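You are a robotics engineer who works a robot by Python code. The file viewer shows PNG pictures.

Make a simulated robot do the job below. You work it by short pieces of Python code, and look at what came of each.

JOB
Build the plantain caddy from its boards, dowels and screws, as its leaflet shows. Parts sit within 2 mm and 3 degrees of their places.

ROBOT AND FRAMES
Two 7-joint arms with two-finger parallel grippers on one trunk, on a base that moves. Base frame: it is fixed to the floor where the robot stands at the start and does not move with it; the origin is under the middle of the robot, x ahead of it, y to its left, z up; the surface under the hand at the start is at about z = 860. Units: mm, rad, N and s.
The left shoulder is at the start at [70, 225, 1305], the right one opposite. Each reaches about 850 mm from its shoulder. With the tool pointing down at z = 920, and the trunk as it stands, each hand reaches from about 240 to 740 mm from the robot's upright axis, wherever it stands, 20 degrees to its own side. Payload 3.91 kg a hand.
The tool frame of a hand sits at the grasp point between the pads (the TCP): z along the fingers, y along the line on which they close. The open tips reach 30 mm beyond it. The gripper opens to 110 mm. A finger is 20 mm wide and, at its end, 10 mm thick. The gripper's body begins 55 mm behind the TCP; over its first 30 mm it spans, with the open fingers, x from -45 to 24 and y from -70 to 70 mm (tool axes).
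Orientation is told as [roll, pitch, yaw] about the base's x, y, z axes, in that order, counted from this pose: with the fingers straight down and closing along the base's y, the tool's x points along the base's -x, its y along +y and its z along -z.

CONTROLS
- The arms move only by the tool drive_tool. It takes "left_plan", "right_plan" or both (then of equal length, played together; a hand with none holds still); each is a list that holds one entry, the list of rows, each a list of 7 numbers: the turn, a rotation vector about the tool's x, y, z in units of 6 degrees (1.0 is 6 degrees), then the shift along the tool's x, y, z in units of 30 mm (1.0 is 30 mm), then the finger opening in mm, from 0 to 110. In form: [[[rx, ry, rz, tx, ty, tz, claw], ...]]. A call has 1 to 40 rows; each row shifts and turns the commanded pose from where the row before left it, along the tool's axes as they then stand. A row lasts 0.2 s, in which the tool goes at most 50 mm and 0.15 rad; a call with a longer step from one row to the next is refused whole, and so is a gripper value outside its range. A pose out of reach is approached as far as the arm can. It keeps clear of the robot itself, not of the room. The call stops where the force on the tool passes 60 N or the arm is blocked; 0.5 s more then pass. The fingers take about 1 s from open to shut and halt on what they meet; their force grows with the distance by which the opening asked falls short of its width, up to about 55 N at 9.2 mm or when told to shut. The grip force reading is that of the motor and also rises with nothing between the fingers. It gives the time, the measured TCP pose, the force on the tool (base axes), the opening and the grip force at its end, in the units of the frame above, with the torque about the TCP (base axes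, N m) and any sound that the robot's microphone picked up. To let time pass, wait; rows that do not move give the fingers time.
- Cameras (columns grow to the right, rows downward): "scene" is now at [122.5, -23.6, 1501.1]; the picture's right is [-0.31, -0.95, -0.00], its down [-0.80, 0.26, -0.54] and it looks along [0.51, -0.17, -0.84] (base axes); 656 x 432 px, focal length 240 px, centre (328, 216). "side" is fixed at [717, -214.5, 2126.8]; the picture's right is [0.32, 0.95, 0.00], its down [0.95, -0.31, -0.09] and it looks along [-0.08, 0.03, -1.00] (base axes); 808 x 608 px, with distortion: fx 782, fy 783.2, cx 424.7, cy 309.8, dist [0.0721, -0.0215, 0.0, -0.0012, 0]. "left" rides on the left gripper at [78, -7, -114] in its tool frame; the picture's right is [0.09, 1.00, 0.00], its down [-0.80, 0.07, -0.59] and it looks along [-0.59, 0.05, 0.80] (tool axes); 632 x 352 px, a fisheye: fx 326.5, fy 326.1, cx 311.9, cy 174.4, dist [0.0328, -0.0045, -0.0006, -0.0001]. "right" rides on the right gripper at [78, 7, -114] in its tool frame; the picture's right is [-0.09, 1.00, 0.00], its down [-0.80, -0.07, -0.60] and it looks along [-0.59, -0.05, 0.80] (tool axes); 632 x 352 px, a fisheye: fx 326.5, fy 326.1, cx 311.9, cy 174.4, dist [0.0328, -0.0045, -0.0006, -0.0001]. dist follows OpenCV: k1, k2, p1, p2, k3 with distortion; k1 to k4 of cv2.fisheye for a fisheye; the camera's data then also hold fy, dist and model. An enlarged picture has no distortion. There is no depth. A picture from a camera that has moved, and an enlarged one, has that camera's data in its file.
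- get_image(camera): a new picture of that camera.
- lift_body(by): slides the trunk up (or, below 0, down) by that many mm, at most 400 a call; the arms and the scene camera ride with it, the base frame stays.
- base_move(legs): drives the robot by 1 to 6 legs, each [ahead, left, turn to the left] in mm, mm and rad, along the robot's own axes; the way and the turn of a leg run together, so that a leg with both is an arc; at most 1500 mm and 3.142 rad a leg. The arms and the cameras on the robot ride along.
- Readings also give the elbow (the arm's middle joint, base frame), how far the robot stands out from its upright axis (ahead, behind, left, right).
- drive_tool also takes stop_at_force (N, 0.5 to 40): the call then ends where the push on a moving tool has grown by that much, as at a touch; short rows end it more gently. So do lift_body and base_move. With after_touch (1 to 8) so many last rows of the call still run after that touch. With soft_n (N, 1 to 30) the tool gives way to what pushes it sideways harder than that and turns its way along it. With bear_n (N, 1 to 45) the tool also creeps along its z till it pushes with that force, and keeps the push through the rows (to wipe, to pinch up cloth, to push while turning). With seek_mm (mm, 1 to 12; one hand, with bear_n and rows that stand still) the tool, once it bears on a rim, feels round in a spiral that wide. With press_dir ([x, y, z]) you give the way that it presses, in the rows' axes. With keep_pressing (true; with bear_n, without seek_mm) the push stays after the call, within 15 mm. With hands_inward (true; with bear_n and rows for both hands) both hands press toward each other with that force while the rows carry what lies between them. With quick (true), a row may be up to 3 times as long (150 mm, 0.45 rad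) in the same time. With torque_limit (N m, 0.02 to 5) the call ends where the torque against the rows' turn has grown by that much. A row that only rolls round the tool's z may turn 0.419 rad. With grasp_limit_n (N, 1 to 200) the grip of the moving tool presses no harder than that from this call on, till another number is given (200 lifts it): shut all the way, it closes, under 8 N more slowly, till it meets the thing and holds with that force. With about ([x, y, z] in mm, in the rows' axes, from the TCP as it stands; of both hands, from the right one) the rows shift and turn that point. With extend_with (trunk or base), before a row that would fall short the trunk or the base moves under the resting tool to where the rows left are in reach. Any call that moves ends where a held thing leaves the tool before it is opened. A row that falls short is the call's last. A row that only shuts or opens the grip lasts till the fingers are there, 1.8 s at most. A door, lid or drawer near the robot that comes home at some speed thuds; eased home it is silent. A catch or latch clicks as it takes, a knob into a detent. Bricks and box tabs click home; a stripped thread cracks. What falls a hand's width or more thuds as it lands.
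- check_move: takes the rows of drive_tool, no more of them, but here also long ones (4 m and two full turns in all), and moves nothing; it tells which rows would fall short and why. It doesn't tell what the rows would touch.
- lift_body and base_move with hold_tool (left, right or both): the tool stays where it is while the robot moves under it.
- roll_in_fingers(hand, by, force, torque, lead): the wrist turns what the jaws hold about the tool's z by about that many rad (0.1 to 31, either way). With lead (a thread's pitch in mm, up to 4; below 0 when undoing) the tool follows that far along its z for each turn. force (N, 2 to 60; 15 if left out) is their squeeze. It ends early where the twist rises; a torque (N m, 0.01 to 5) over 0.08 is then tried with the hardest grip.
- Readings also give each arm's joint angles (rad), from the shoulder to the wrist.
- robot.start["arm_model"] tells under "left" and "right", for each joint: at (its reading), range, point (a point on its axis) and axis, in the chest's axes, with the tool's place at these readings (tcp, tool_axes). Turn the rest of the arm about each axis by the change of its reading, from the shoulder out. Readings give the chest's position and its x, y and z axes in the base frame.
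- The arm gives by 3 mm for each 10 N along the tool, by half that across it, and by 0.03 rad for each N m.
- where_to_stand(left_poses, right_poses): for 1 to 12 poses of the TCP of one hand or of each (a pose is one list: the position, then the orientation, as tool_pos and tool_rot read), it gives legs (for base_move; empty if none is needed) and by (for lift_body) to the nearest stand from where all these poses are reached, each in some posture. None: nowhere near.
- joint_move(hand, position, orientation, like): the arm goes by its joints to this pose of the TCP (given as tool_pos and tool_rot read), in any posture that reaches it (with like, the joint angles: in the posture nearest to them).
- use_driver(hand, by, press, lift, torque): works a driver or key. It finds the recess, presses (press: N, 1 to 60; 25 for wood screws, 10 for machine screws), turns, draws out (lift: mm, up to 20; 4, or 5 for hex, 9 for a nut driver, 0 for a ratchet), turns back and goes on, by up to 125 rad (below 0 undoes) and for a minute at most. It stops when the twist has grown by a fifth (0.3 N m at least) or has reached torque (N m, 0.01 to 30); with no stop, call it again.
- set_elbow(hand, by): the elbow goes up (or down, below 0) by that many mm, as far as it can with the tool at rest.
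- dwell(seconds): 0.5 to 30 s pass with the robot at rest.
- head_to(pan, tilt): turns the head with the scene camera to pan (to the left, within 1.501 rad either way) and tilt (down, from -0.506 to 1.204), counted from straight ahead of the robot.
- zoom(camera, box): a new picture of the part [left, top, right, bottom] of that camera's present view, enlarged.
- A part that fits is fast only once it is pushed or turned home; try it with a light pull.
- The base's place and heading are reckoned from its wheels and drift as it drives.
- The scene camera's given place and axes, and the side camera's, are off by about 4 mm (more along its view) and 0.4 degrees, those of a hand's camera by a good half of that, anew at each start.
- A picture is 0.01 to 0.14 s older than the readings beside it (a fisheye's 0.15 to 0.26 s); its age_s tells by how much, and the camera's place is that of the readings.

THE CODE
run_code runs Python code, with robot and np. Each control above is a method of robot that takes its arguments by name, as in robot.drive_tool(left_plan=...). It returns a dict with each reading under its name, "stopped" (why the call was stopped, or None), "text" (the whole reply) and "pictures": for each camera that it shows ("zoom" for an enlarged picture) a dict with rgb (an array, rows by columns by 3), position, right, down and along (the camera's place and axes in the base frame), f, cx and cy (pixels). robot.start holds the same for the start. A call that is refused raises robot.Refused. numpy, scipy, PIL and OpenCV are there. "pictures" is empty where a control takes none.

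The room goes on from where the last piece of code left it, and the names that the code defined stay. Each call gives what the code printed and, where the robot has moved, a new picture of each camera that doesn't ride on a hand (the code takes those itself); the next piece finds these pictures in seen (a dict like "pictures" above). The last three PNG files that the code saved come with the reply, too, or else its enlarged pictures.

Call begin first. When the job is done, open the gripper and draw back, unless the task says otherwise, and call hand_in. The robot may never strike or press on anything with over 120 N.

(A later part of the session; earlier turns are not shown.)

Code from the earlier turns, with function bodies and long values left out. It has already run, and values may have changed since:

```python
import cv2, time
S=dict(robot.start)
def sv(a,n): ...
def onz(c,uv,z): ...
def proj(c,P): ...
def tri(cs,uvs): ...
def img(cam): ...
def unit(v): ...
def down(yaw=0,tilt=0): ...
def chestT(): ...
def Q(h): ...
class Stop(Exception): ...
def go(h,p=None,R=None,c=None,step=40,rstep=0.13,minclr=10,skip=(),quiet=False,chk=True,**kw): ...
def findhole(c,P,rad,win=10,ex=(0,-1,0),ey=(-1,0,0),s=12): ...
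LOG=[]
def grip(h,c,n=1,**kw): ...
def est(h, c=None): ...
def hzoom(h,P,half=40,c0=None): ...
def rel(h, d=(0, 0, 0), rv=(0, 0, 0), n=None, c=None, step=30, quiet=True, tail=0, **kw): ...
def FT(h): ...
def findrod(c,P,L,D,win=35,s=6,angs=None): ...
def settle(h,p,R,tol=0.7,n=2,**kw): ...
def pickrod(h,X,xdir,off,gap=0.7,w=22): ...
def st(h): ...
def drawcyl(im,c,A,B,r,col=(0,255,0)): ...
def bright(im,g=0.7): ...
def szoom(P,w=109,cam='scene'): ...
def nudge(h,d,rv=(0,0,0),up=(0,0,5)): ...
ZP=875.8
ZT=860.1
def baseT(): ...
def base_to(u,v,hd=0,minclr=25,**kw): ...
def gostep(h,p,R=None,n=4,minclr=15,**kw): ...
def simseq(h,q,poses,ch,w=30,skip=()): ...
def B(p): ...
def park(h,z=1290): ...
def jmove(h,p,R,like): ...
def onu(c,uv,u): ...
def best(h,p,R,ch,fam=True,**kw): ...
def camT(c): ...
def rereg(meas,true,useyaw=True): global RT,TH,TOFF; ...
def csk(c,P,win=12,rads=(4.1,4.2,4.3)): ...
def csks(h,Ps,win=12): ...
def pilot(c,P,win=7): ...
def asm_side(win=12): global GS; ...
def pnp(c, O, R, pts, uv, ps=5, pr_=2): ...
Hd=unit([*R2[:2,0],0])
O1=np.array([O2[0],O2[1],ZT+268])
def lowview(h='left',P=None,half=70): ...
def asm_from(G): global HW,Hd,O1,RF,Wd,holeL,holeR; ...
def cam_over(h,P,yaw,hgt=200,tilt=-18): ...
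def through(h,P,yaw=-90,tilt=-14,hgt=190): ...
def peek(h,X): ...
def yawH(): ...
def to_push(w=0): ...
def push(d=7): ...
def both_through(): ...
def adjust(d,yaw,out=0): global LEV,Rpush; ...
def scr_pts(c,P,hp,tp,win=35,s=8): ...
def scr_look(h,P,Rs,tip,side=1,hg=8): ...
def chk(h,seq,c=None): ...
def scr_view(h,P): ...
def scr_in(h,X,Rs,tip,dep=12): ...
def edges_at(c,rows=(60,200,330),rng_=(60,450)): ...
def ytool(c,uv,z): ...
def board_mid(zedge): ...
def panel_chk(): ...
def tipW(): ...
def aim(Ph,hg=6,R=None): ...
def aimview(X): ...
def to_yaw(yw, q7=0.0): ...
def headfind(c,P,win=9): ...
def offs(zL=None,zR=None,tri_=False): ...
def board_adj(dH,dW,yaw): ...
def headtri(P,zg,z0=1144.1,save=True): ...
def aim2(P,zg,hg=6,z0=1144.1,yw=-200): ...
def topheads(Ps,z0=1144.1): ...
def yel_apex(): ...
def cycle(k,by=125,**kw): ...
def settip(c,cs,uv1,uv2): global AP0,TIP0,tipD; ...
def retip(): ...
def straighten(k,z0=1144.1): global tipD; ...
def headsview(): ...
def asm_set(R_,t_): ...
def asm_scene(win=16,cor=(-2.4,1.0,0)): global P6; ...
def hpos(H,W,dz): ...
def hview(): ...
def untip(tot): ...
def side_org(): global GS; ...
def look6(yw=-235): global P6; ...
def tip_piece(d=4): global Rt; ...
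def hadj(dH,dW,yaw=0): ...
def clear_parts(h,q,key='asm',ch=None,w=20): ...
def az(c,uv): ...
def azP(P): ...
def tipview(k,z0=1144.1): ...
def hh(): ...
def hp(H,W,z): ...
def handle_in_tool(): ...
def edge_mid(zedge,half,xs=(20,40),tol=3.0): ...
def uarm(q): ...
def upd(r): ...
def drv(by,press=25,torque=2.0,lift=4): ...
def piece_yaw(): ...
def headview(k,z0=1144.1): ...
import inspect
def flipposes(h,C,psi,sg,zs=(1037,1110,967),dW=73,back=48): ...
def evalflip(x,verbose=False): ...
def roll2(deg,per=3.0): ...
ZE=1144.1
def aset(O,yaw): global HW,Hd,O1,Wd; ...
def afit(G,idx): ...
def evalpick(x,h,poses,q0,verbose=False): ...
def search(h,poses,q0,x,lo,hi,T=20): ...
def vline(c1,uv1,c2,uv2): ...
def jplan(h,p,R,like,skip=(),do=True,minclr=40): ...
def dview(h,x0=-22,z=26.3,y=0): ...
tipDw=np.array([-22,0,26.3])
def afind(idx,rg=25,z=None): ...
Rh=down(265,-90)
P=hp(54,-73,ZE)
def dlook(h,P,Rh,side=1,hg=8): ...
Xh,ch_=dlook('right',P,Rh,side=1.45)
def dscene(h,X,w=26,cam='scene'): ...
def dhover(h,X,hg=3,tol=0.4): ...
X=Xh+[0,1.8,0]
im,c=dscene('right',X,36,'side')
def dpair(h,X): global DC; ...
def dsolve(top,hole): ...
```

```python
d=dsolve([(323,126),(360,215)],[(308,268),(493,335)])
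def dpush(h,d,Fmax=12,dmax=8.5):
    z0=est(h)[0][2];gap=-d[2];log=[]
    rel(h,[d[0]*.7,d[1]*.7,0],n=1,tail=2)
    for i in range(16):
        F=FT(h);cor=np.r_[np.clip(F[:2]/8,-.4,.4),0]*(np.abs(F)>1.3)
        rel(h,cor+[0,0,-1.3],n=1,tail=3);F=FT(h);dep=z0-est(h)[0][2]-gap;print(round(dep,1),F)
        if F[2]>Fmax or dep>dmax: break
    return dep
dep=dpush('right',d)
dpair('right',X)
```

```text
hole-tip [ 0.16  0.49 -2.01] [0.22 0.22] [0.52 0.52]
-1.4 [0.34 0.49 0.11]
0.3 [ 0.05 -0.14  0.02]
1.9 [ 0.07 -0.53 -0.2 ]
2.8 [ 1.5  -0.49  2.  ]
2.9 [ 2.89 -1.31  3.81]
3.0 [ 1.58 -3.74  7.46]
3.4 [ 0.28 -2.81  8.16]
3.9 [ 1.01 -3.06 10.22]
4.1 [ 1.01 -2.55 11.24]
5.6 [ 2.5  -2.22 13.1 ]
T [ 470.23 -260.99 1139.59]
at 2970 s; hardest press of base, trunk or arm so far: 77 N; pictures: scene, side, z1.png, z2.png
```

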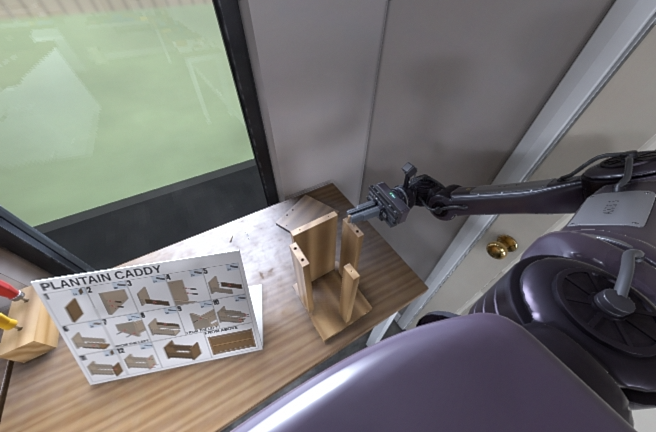

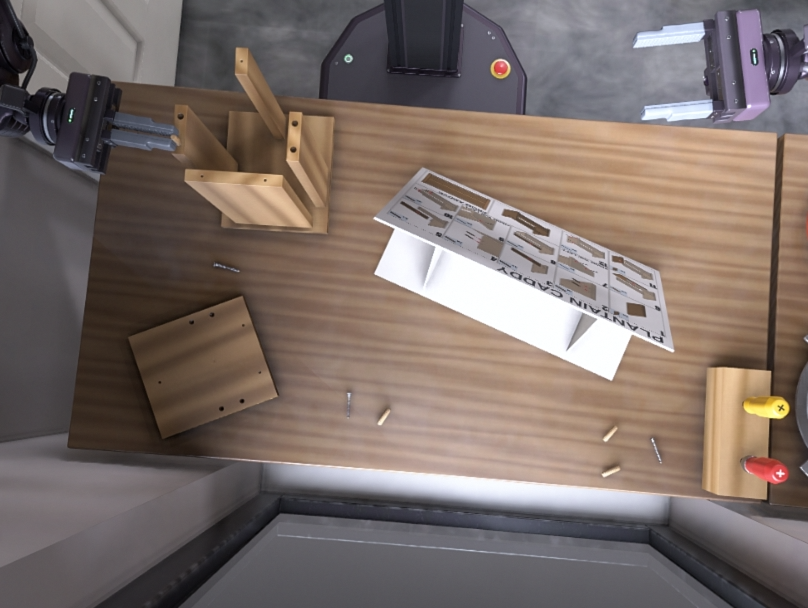

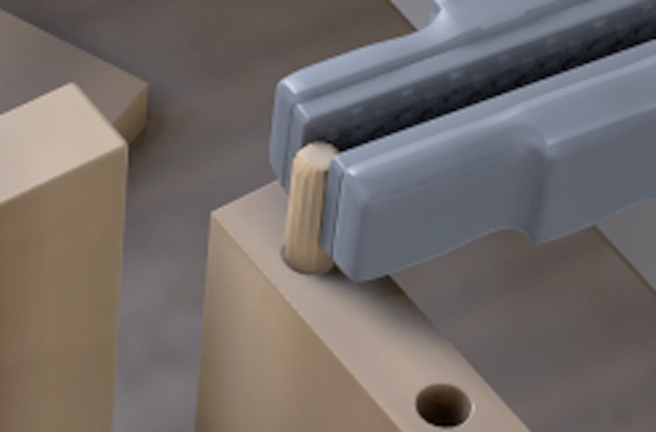

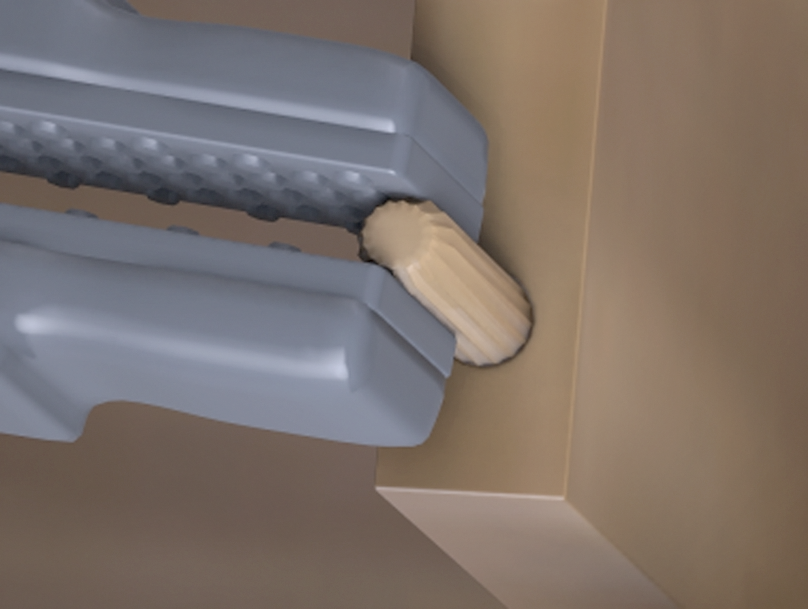

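```python
def dpress(h,Fmax=46,fwd=18,nmax=30):
    r=rel(h,[0,0,-16],n=16,stop_at_force=3)
    if not r['stopped']: raise Stop('no touch')
    rel(h,[0,0,-0.5],tail=2);zf=lambda:(lambda p,R:(p+R@[-10,0,26.3-fwd])[2]-ZE)(*est(h))
    log=[(round(zf(),1),round(FT(h)[2]))];tot=np.zeros(3)
    for i in range(nmax):
        F=FT(h);cor=np.r_[np.clip(F[:2]/7,-.6,.6),0]*(np.abs(F)>1.2);tot+=cor
        rel(h,cor+[0,0,-min(2.5,max(0.7,(Fmax+1.5-F[2])/3.5))],n=1,tail=2);F=FT(h);log.append((float(round(zf(),1)),*[round(f) for f in F]))
        if F[2]>Fmax or np.hypot(*F[:2])>12: break
    print(log,tot)
    for k in range(4):
        F=FT(h);rel(h,np.r_[np.clip(F[:2]/7,-1,1),max(F[2],0)/3.2/(4-k)],n=1,tail=2)
    rel(h,[0,0,25],n=3,tail=1)
def drelease(h,fwd=18):
    for k in range(2):
        F=FT(h);rel(h,np.r_[F[:2]/7,F[2]/3.5],n=1,tail=3)
    print(FT(h));grip(h,22);rel(h,[0,0,27],n=3,tail=1);grip(h,0);rel(h,est(h)[1][:,2]*fwd,n=2,tail=2)
drelease('right');dpair('right',X)
```

```text
[ 0.8  -0.91  1.34]
T [ 472.7  -243.91 1165.64]
at 2975 s; hardest press of base, trunk or arm so far: 77 N; pictures: scene, side, z1.png, z2.png
```

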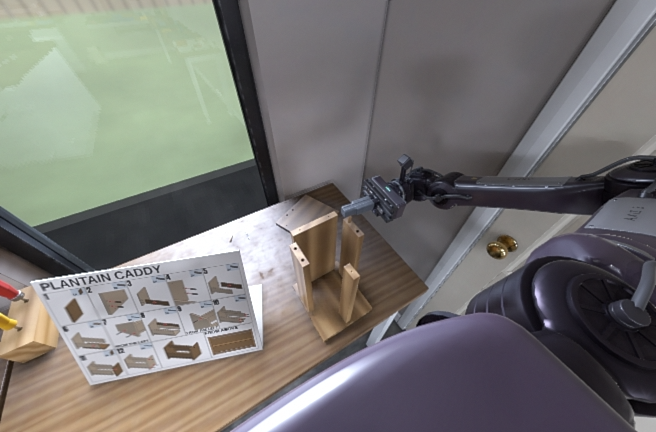

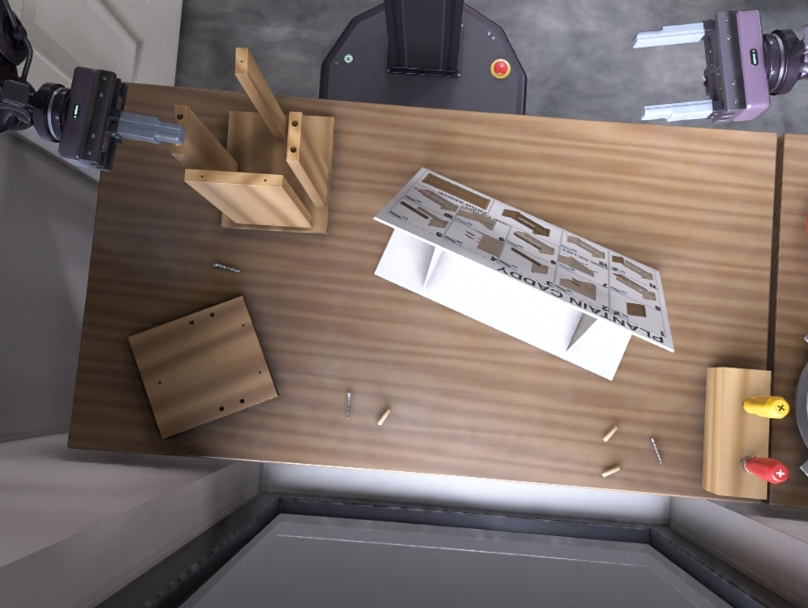

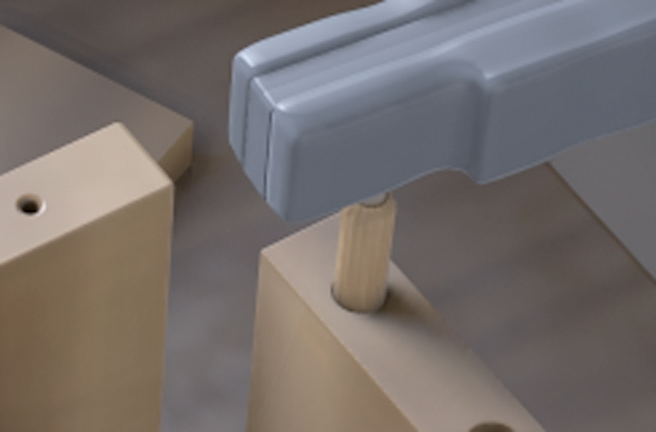

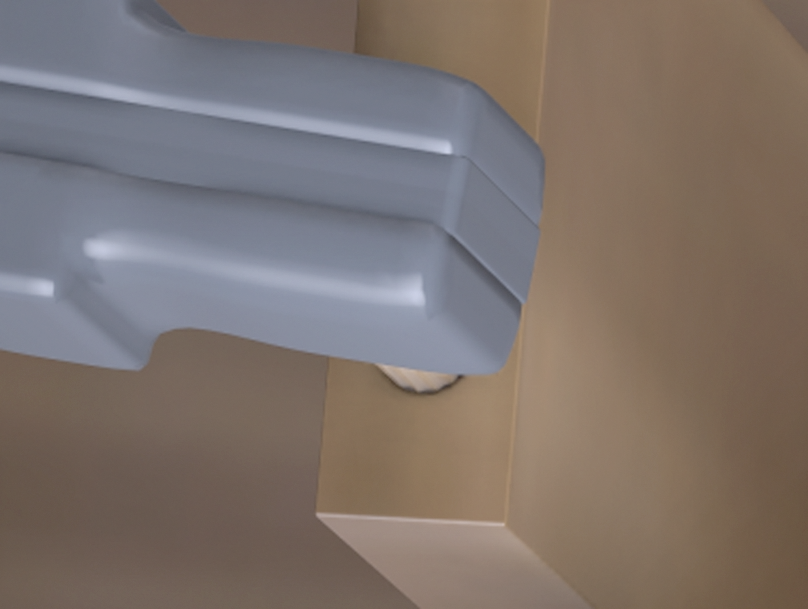

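```python
dpress('right')
rel('right',est('right')[1][:,2]*-45,n=3,tail=1)
c=szoom(X+[0,0,6],40);im=bright(c['rgb']);Xs=hp(54,-73,ZE);drawcyl(im,c,Xs,Xs+[0,0,11],4);sv(im,'z1.png')
```

```text
[(np.float64(23.9), 3), (24.0, 0, -1, 9), (22.7, 1, -1, 14), (21.9, 1, -1, 18), (20.5, 1, -2, 20), (19.1, 1, -2, 23), (18.5, 0, -2, 26), (16.6, 0, -2, 29), (15.0, 0, -2, 31), (13.9, 1, -3, 35), (13.1, 2, -2, 38), (11.9, 1, -2, 42), (10.2, 0, -2, 43), (10.0, 1, -2, 43), (9.2, 1, -1, 45), (9.1, 1, -1, 46), (8.9, 2, -1, 49)] [ 0.43 -3.51  0.  ]
at 2996 s; hardest press of base, trunk or arm so far: 77 N; pictures: scene, side, z1.png
```

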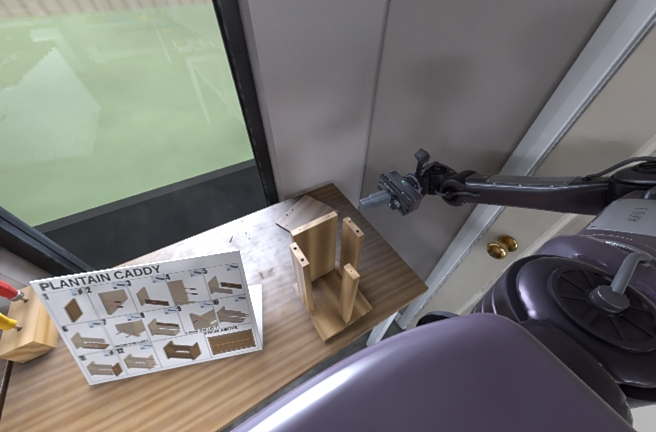

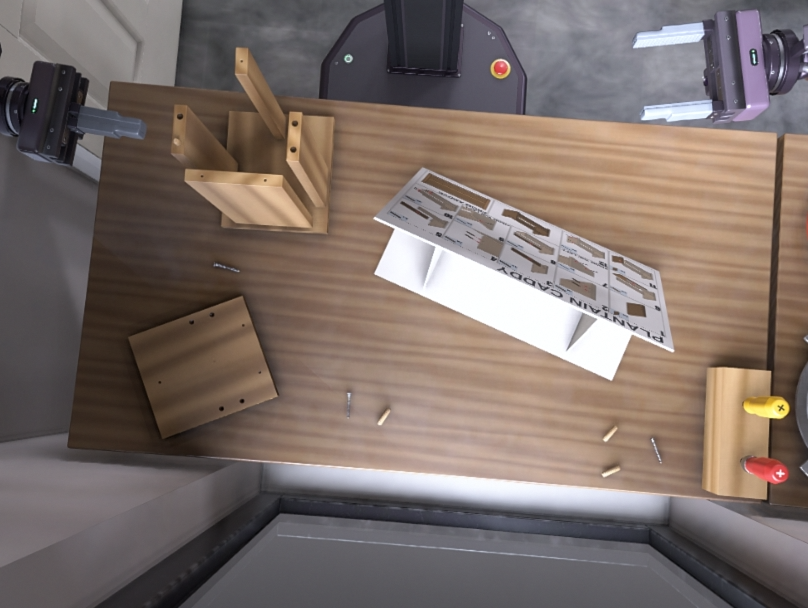

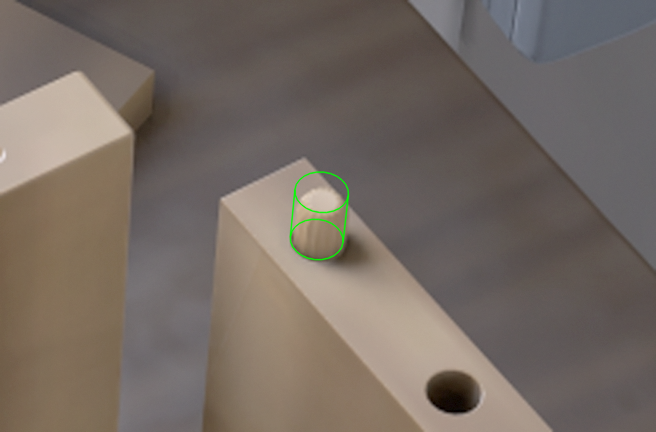

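```python
print(type(LOG),len(LOG));print(str(LOG[0])[:600]);print(str(LOG[-1])[:600]);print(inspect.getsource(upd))
sv(szoom([752,-281,876],120,'side')['rgb'],'a.png')
```

```text
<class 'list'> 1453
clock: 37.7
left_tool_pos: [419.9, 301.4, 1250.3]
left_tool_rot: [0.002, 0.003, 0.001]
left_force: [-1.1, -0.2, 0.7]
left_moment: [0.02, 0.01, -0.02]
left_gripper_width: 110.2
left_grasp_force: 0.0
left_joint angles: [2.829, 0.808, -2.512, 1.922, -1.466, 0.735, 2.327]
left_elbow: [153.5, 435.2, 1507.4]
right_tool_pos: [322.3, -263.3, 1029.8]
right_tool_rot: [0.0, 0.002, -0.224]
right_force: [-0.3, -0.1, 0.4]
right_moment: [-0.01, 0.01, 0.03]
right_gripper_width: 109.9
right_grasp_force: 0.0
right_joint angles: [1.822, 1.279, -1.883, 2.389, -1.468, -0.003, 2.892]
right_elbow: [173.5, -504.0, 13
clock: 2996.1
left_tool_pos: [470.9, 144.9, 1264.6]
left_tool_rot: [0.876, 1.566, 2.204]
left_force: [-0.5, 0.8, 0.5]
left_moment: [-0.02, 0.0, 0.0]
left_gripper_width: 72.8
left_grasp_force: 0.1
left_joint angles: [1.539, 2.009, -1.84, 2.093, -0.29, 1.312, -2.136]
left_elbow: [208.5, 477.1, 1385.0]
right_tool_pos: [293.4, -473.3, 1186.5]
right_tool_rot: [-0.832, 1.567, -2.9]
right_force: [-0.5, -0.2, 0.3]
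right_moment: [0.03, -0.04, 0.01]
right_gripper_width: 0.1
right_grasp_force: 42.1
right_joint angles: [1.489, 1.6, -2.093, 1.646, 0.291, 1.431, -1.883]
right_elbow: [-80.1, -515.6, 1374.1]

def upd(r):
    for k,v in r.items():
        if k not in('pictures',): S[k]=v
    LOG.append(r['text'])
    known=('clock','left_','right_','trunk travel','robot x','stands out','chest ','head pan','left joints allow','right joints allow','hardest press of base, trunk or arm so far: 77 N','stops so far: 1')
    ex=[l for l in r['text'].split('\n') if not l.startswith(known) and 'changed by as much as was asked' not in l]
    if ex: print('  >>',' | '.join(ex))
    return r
at 2996 s; hardest press of base, trunk or arm so far: 77 N; pictures: a.png
```

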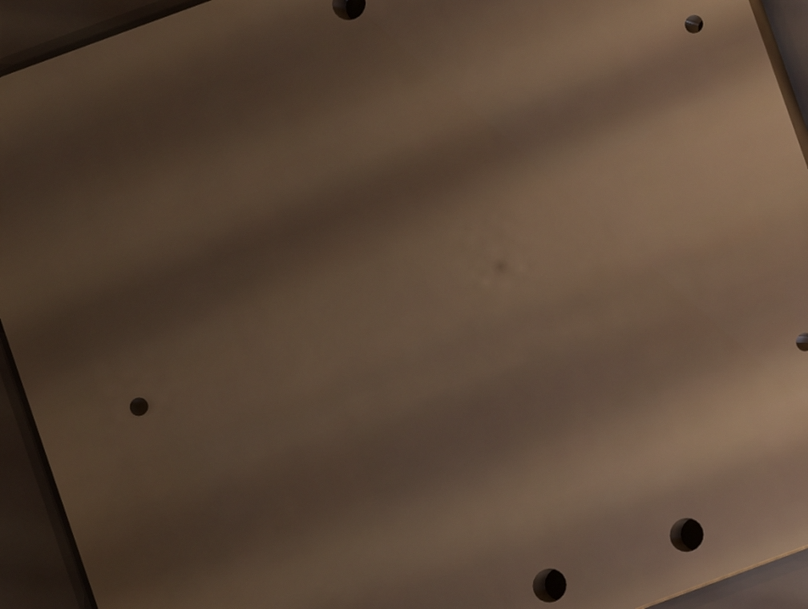

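```python
import re,json
def fld(t,k):
    m=re.search(r'^'+k+r': (.*)$',t,re.M);return json.loads(m.group(1)) if m else None
prev=None
for i,t in enumerate(LOG[:700]):
    for h in('left','right'):
        try: F=fld(t,h+'_force');p=fld(t,h+'_tool_pos');w=fld(t,h+'_gripper_width')
        except: continue
        if F and F[2]>14 and w<3 and p[2]<940:
            if prev is None or i-prev>3: print('\n',i,h,end=': ')
            print((round(p[2]-30-ZP,1),round(F[2])),end=' ');prev=i
c0=camT(img('side'));Pb=onz(c0,(221,408),ZP);c1=szoom(Pb,16,'side');X1,r,e,im=findhole(c1,Pb,4,6);i1=np.uint8(np.clip(c1['rgb']*3.,0,255))
t=np.linspace(0,2*np.pi,30)
for dz,col in((0,(0,255,0)),(11,(255,0,0)),(13,(0,0,255))): cv2.polylines(i1,[np.int32(proj(c1,X1-[0,0,dz]+4.05*np.c_[np.cos(t),np.sin(t),0*t])*16)],True,col,1,cv2.LINE_AA,4)
sv(i1,'z1.png')
```

```text
136 left: (18.5, 18) (18.4, 26) (18.4, 33) (18.4, 38) (18.4, 52) 
 187 left: (18.2, 23) (18.7, 32) (18.7, 35) (18.6, 48) 
 329 right: (21.6, 17) (19.6, 20) (18.5, 27) (18.5, 35) (18.5, 39) 
 380 right: (20.4, 15) (19.4, 18) (18.4, 24) (18.0, 31) (17.9, 42) (17.9, 39)
at 2996 s; hardest press of base, trunk or arm so far: 77 N; pictures: z1.png
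```

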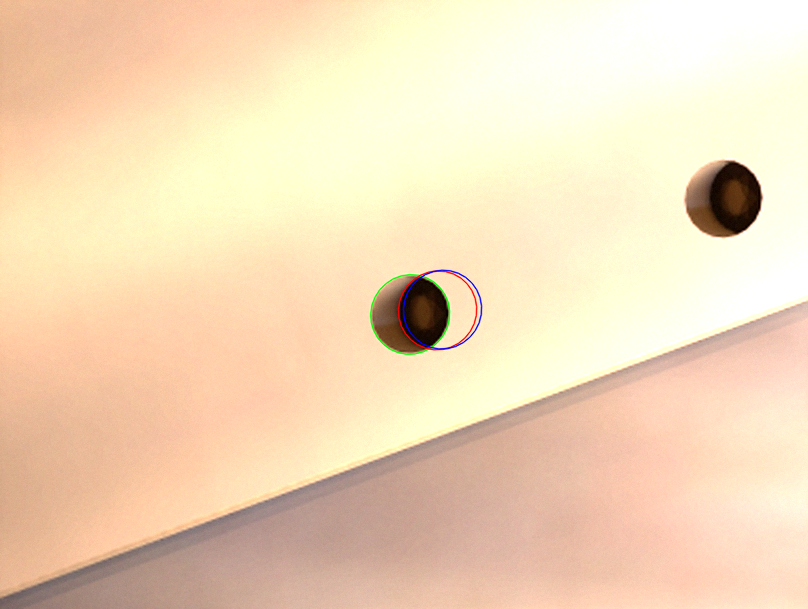

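```python
ZTOP=ZE+10;aset(O1,np.rad2deg(np.arctan2(-Hd[1],-Hd[0])))
go('right',[470,-325,1275],down(256,-80),c=22)
base_to(172,70,36)
print(st('right'))
seq=[(np.array([760,-20,1180.]),down(251,-45)),(np.array([790,-20,1060.]),down(240,-5)),(np.array([800,0,960.]),down(195)),(np.array([805,5,935.]),down(154))]
print(chk('right',seq),simseq('right',Q('right'),seq,chestT(),22))
sv(img('right')['rgb'],'a.png')
```

```text
r p=[ 468.6 -323.1 1275.5] z=[ 0.24  0.96 -0.17] x=[0.04 0.17 0.98] F=[-0.2  0.  -0.5] M=[0.03 0.01 0.03] w=21.8 g=0.0 q=[ 1.39  1.84 -1.55  1.88 -0.38  1.22 -2.09] clr=(77, 'wall', 'upper')
base [171.6  73.5  34.8] (77, 'wall', 'upper', 'right') None
r p=[ 703.9   22.1 1276.2] z=[-0.34  0.92 -0.18] x=[-0.06  0.17  0.98] F=[-0.5  0.9  1. ] M=[ 0.02 -0.02 -0.02] w=21.8 g=0.0 q=[ 1.39  1.84 -1.55  1.88 -0.38  1.22 -2.09] clr=(121, 'backR', 'wrist')
(26, 'every row is in reach') (array([ 1.12,  1.03, -1.51,  1.26, -1.18, -0.12, -0.31]), np.float64(0.0), (92, 'back', 'cam'), np.float64(0.08))
at 3000 s; hardest press of base, trunk or arm so far: 77 N; pictures: scene, side, a.png
```

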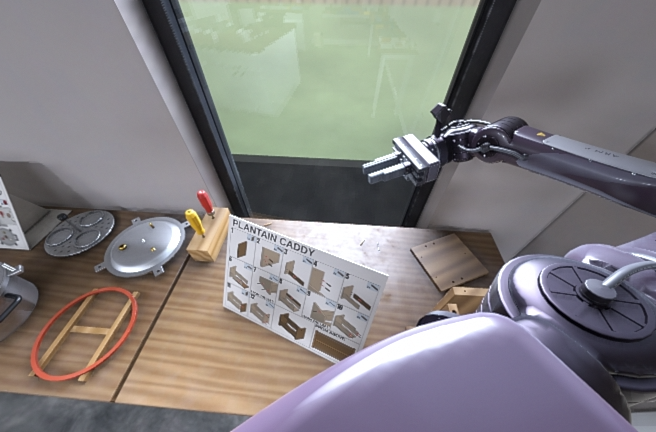

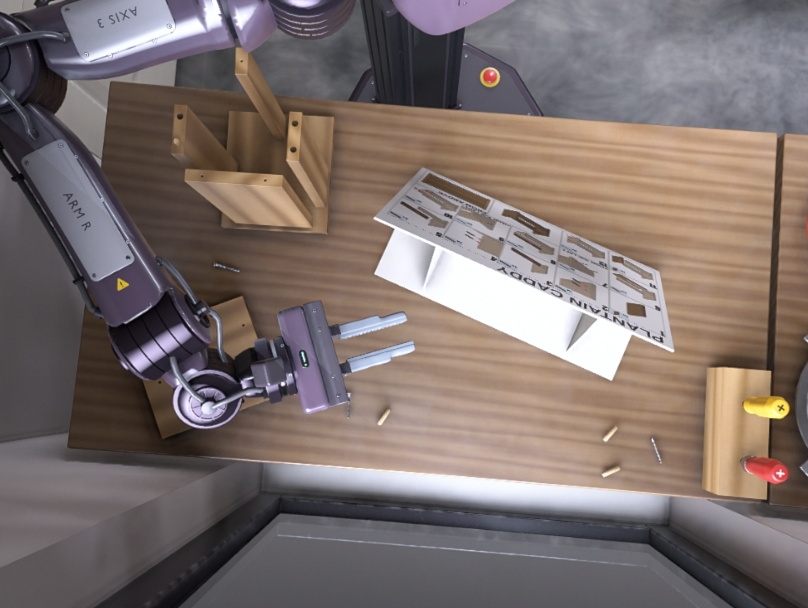

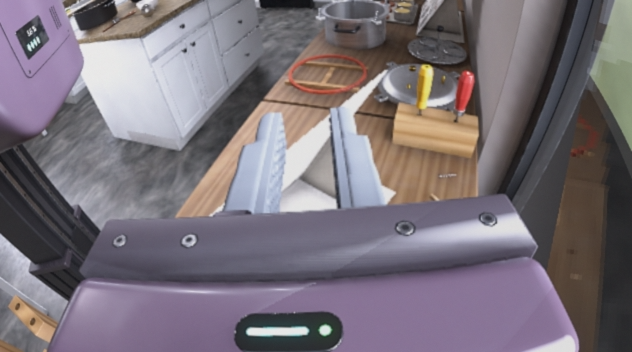

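```python
for p,R in seq: gostep('right',p,R,n=1,minclr=25)
Pz=[810,6,ZT+4];c=hzoom('right',Pz,55);X,d,im=findrod(c,Pz,30,8);d=d*np.sign(d@down(154)[:,0]);print(X,d,np.rad2deg(np.arctan2(d[1],d[0])));sv(im,'z1.png')
```

```text
r p=[ 760.9  -20.8 1179.4] z=[ 0.23  0.67 -0.7 ] x=[0.23 0.67 0.71] F=[0.4 0.8 0.1] M=[ 0.01 -0.02  0.02] w=21.8 g=0.0 q=[ 1.29  1.93 -1.43  2.05 -0.68  0.37 -1.91] clr=(161, 'asm', 'body')
r p=[ 790.7  -21.  1059.9] z=[ 0.04  0.07 -1.  ] x=[0.5  0.86 0.08] F=[-0.4  0.2  0.3] M=[-0.01 -0.02  0.03] w=21.8 g=0.1 q=[ 1.19  1.33 -1.31  1.65 -1.38 -0.09 -1.71] clr=(142, 'asm', 'upper')
r p=[799.1   0.6 959.7] z=[ 0. -0. -1.] x=[0.96 0.26 0.  ] F=[-0.1 -0.8 -0.5] M=[ 0.04 -0.02  0.02] w=21.8 g=0.1 q=[ 1.03  1.09 -1.33  1.36 -1.27 -0.19 -1.01] clr=(102, 'back', 'cam')
r p=[804.7   4.9 936. ] z=[ 0.  0. -1.] x=[ 0.9  -0.44 -0.  ] F=[ 0.6 -0.1  0.4] M=[-0.01 -0.02 -0.05] w=21.8 g=0.1 q=[ 0.94  1.03 -1.24  1.26 -1.25 -0.22 -0.37] clr=(92, 'asm', 'upper')
[808.63   6.97 864.1 ] [ 0.87 -0.49 -0.  ] -29.499999999993793
at 3007 s; hardest press of base, trunk or arm so far: 77 N; pictures: scene, side, z1.png
```

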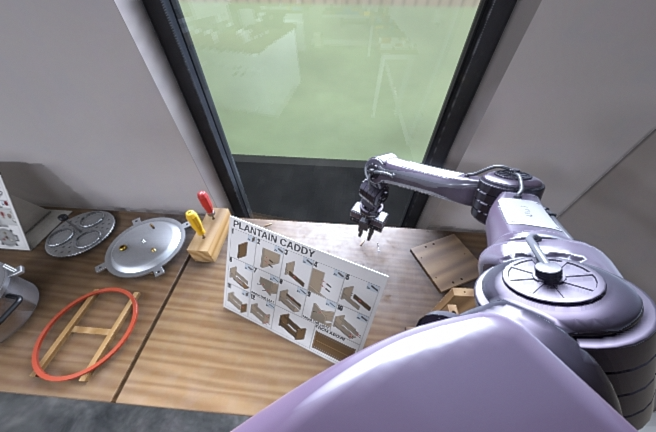

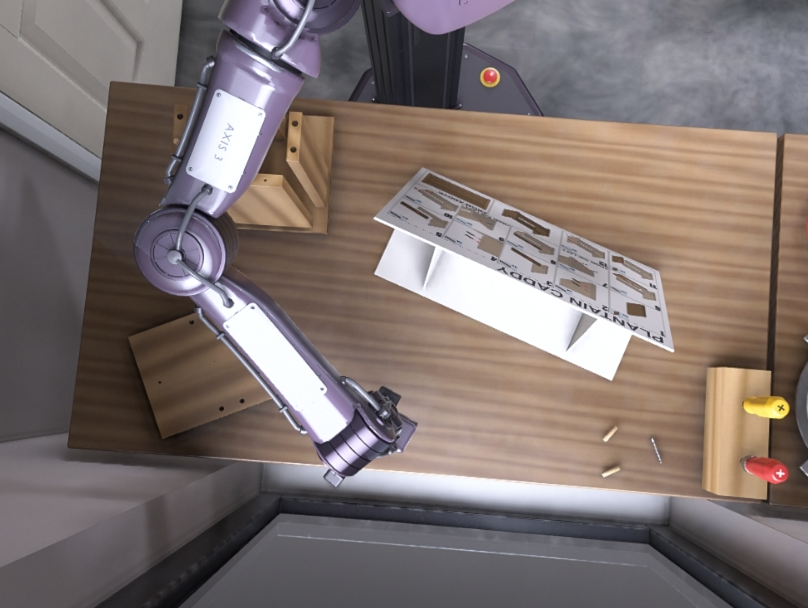

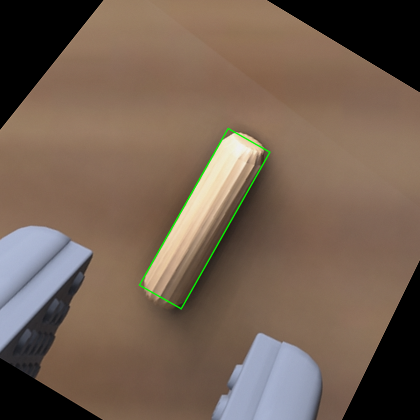

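```python
pickrod('right',X,d,7.0,gap=0.6,w=20)
ca=dview('right')
assert 5.5<S['right_gripper_width']<7
for p,R in[(np.array([800,-10,990.]),down(200)),(np.array([790,-30,1060.]),down(245,-10)),(np.array([740,-30,1200.]),down(270,-60)),(np.array([700,10,1270.]),down(290,-85))]: gostep('right',p,R,n=1,minclr=25)
base_to(60,15,0)
afind([0,1,3,4,5,6])
```

```text
touch [813.24   2.43 890.02] True
grip 5.9 55.1 [0.03 0.09 0.  ]
r p=[814.    1.2 929.6] z=[-0.   -0.01 -1.  ] x=[ 0.87 -0.49  0.  ] F=[ 0.4 -0.5 -0.2] M=[ 0.    0.   -0.01] w=5.9 g=54.9 q=[ 0.94  1.   -1.23  1.19 -1.25 -0.23 -0.34] clr=(89, 'asm', 'upper')
r p=[800.1  -8.4 990.2] z=[-0.  0. -1.] x=[0.94 0.34 0.  ] F=[ 0.5 -0.1  0.2] M=[0.   0.   0.02] w=5.9 g=54.9 q=[ 1.04  1.15 -1.28  1.42 -1.34 -0.17 -1.09] clr=(103, 'back', 'cam')
r p=[ 788.5  -32.  1060.2] z=[ 0.08  0.16 -0.98] x=[0.41 0.89 0.18] F=[-0.4 -0.8 -0.2] M=[-0.    0.01  0.02] w=5.9 g=55.3 q=[ 1.07  1.43 -1.23  1.71 -1.25 -0.04 -1.85] clr=(144, 'asm', 'upper')
r p=[ 741.2  -26.4 1200.6] z=[ 0.01  0.86 -0.5 ] x=[0.   0.5  0.86] F=[ 0.6 -0.3 -0.3] M=[-0.02  0.    0.01] w=5.9 g=55.1 q=[ 1.18  1.95 -1.45  1.93 -0.47  0.82 -2.14] clr=(133, 'backR', 'wrist')
r p=[ 699.3    7.8 1269.4] z=[-0.35  0.93 -0.09] x=[-0.03  0.08  1.  ] F=[ 0.1  0.7 -0.2] M=[ 0.02  0.01 -0.01] w=5.9 g=55.5 q=[ 1.37  1.85 -1.66  1.85 -0.14  1.3  -1.99] clr=(116, 'backR', 'wrist')
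base [58.   8.9  0.6] (69, 'wall', 'fore', 'right') None
shift [-0.67  1.33  0.  ] -0.5 [(np.float64(1.66), np.float64(0.19)), (np.float64(1.7), np.float64(0.14)), (np.float64(4.12), np.float64(0.04)), (np.float64(4.06), np.float64(0.04)), (np.float64(4.12), np.float64(0.03)), (np.float64(1.65), np.float64(0.13))]
O [ 524.22 -184.45 1144.1 ] yaw 1.29 resid(H,W) [[0.08, 0.26], [-0.55, 0.16], [-0.04, -0.04], [0.28, -0.12], [0.06, -0.08], [0.17, -0.17]]
at 3025 s; hardest press of base, trunk or arm so far: 77 N; pictures: scene, side, z1.png, z0.png
```

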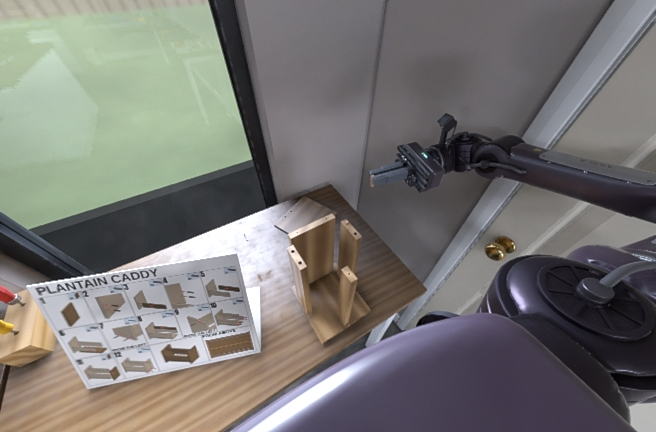

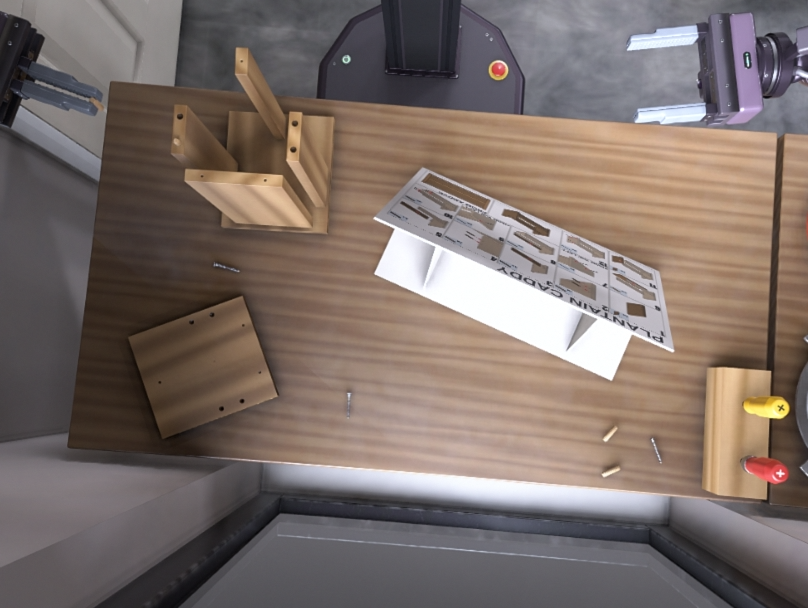

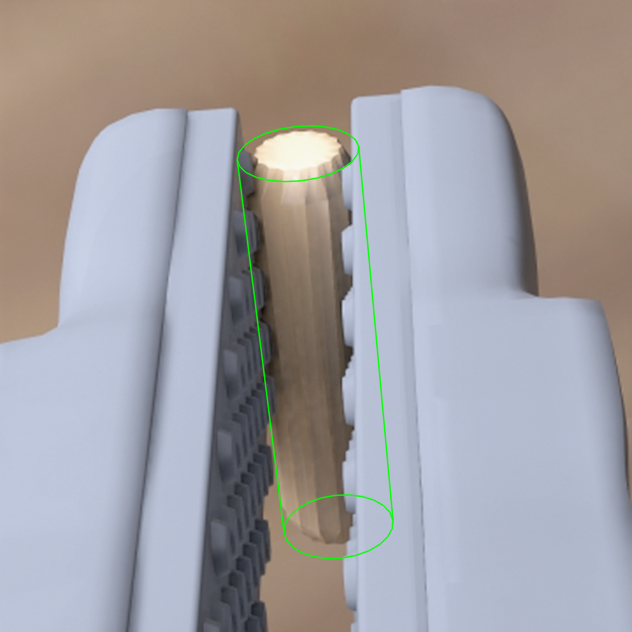

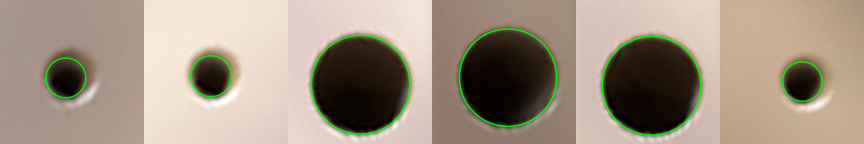

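```python
X=hp(88,-73,ZE)+[-2.9,-1.0,0.8]
go('right',X+[0,0,30]-Rh@tipDw,Rh,minclr=0);settle('right',X+[0,0,20]-Rh@tipDw,Rh)
dhover('right',X);dpair('right',X)
```

```text
r p=[ 433.5 -285.3 1197.2] z=[0.09 1.   0.  ] x=[ 0. -0.  1.] F=[0.  0.2 0.2] M=[0.01 0.   0.01] w=5.9 g=55.3 q=[ 1.29  1.72 -1.87  1.86  0.06  1.34 -2.09] clr=(36, 'asm', 'fing')
err [-0.5  -0.45 -3.08]
T [ 435.48 -259.97 1147.98]
at 3032 s; hardest press of base, trunk or arm so far: 77 N; pictures: scene, side, z1.png, z2.png
```

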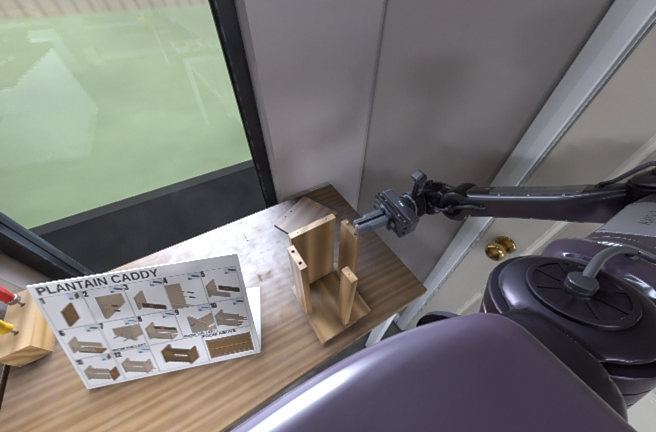

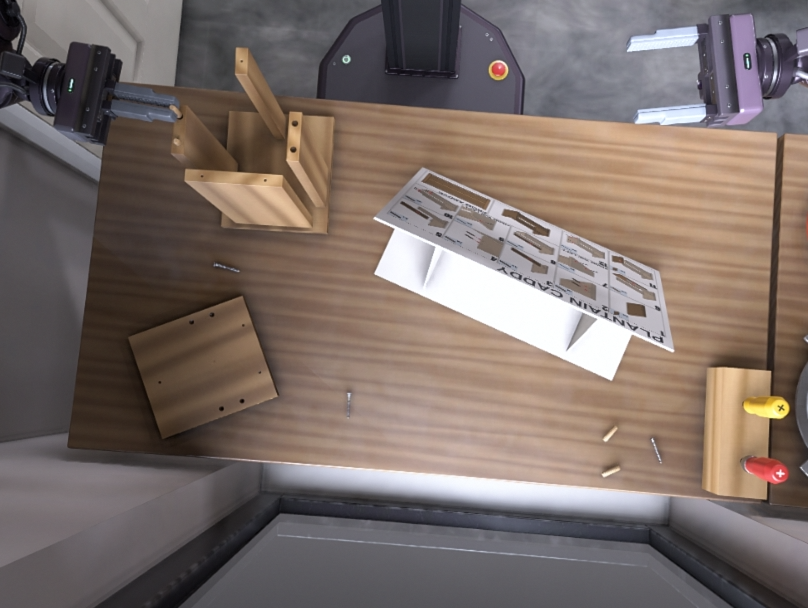

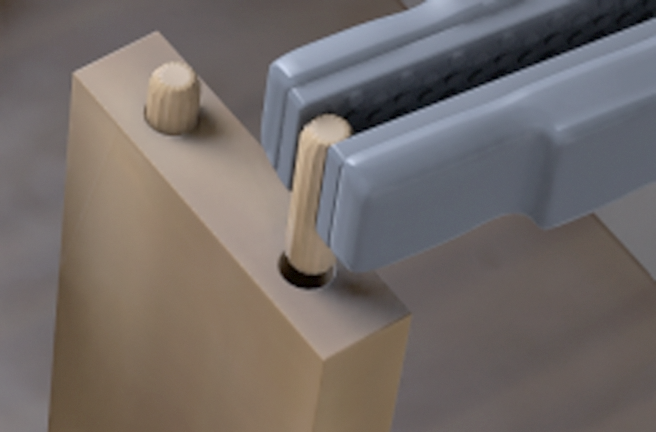

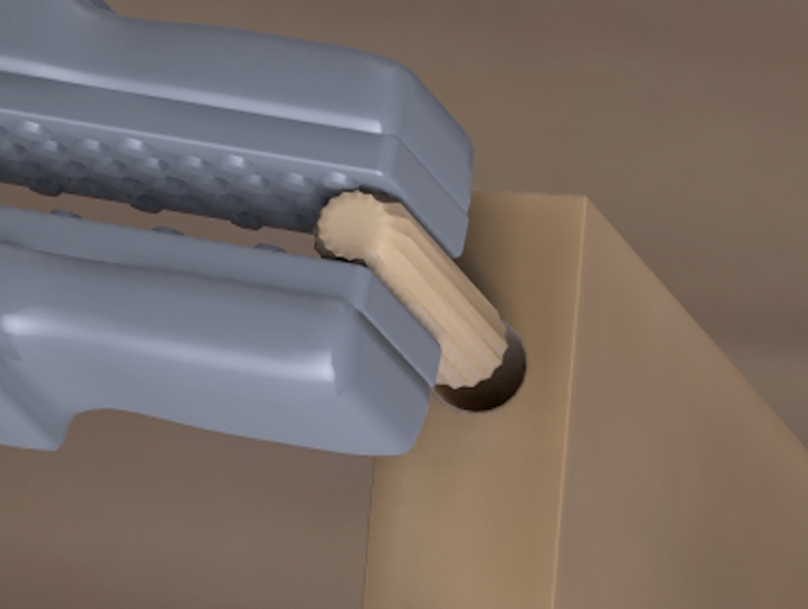

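```python
d=dsolve([(326,128),(351,225)],[(305,269),(479,365)])
assert np.hypot(*d[:2])<1
dep=dpush('right',d,Fmax=11.5)
dpair('right',X)
```

```text
hole-tip [ 0.2   0.05 -3.01] [0.04 0.04] [0.18 0.18]
-1.3 [ 0.25  0.08 -0.55]
-0.5 [ 0.13  0.44 -0.33]
0.7 [ 0.09 -0.34 -0.03]
2.6 [0.32 0.63 0.76]
1.6 [0.78 0.42 2.74]
2.0 [1.35 0.43 6.93]
3.7 [1.43 0.54 7.01]
5.0 [1.3  1.14 8.2 ]
6.2 [0.37 0.76 8.82]
7.6 [-0.8  -0.62  8.53]
8.6 [-0.24  0.08  7.45]
T [ 436.1  -258.97 1136.61]
at 3043 s; hardest press of base, trunk or arm so far: 77 N; pictures: scene, side, z1.png, z2.png
```

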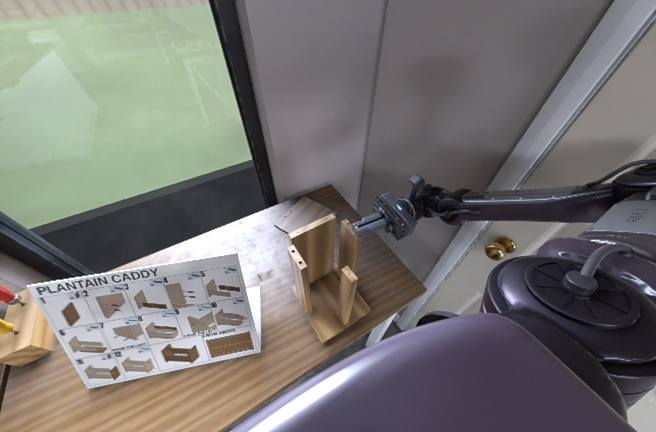

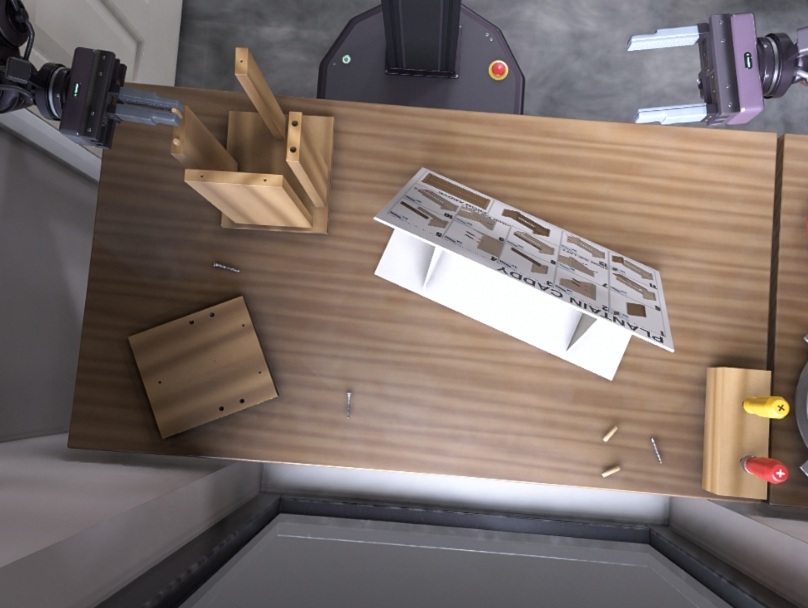

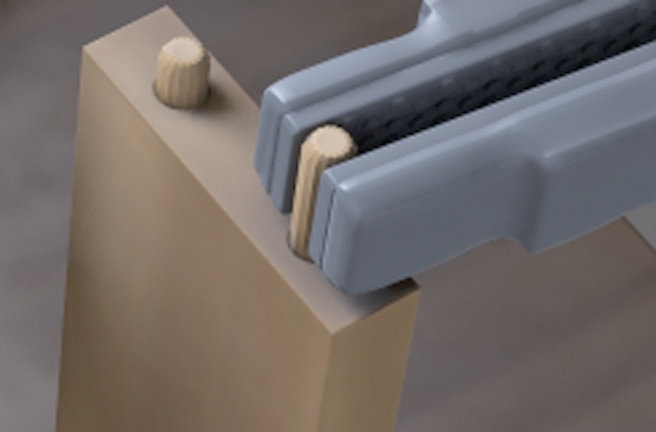

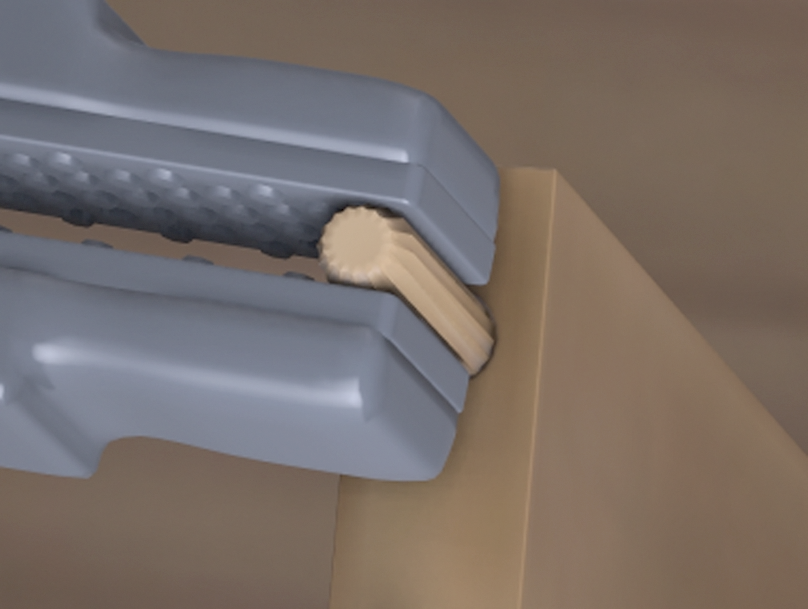

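```python
def drelease(h,fwd=18,up=30):
    for k in range(2):
        F=FT(h);rel(h,np.r_[F[:2]/7,F[2]/3.5],n=1,tail=3)
    print(FT(h));grip(h,22);rel(h,[0,0,up],n=3,tail=1);grip(h,0);rel(h,est(h)[1][:,2]*fwd,n=2,tail=2)
drelease('right',fwd=16);dpair('right',X)
```

```text
[-0.14  1.03 -1.46]
T [ 437.59 -244.51 1166.1 ]
at 3048 s; hardest press of base, trunk or arm so far: 77 N; pictures: scene, side, z1.png, z2.png
```

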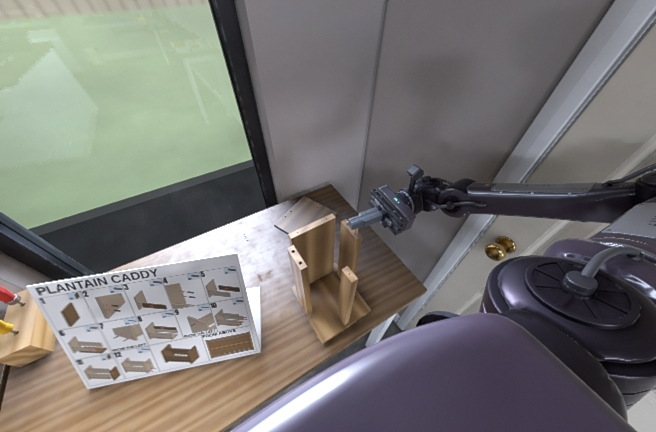

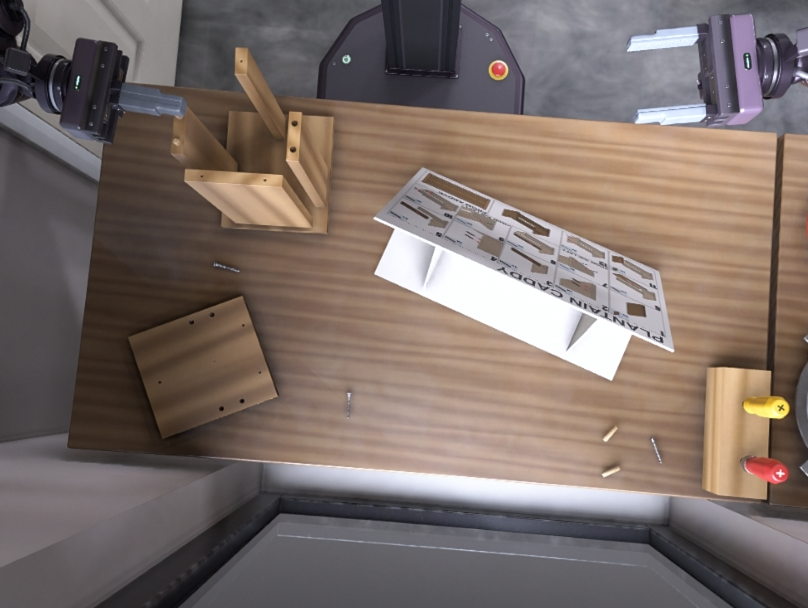

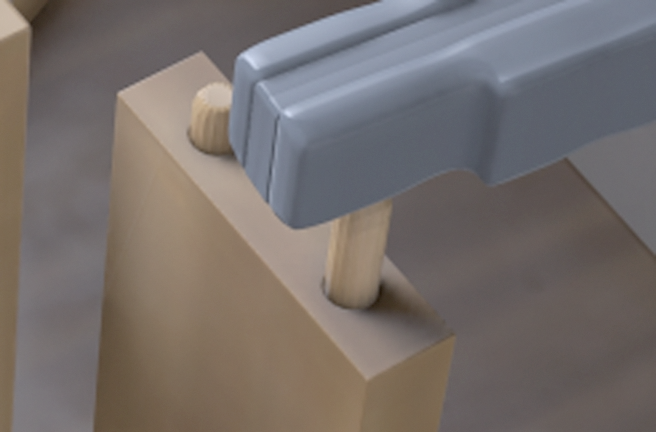

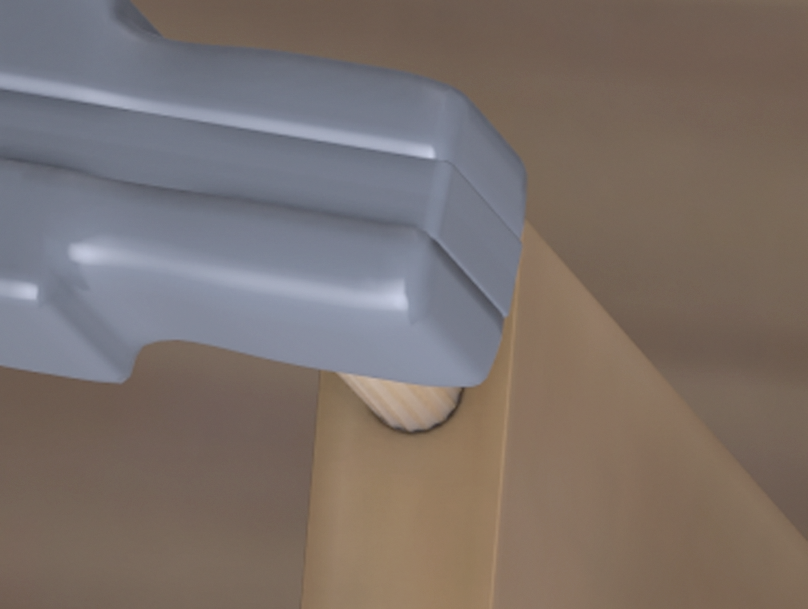

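```python
dpress('right',Fmax=48,fwd=16)
rel('right',est('right')[1][:,2]*-45,n=3,tail=1)
c=szoom(hp(71,-73,ZE+5),40);im=bright(c['rgb'])
for H in(54,88): Xs=hp(H,-73,ZE);drawcyl(im,c,Xs,Xs+[0,0,9.2],4)
sv(im,'z1.png')
```

```text
[(np.float64(24.6), 2), (24.1, 1, 0, 10), (22.9, -2, -1, 14), (21.3, -1, 0, 17), (20.7, 0, 0, 20), (19.3, -3, -1, 24), (17.8, 0, -1, 25), (17.5, -1, 0, 29), (15.8, -1, -1, 32), (13.7, -1, -1, 35), (12.5, -2, -1, 38), (11.6, 1, -1, 42), (9.8, 1, -1, 45), (9.3, 2, -1, 48), (9.7, -1, -1, 48), (10.2, 1, -2, 51)] [-0.7  -0.41  0.  ]
at 3068 s; hardest press of base, trunk or arm so far: 77 N; pictures: scene, side, z1.png
```

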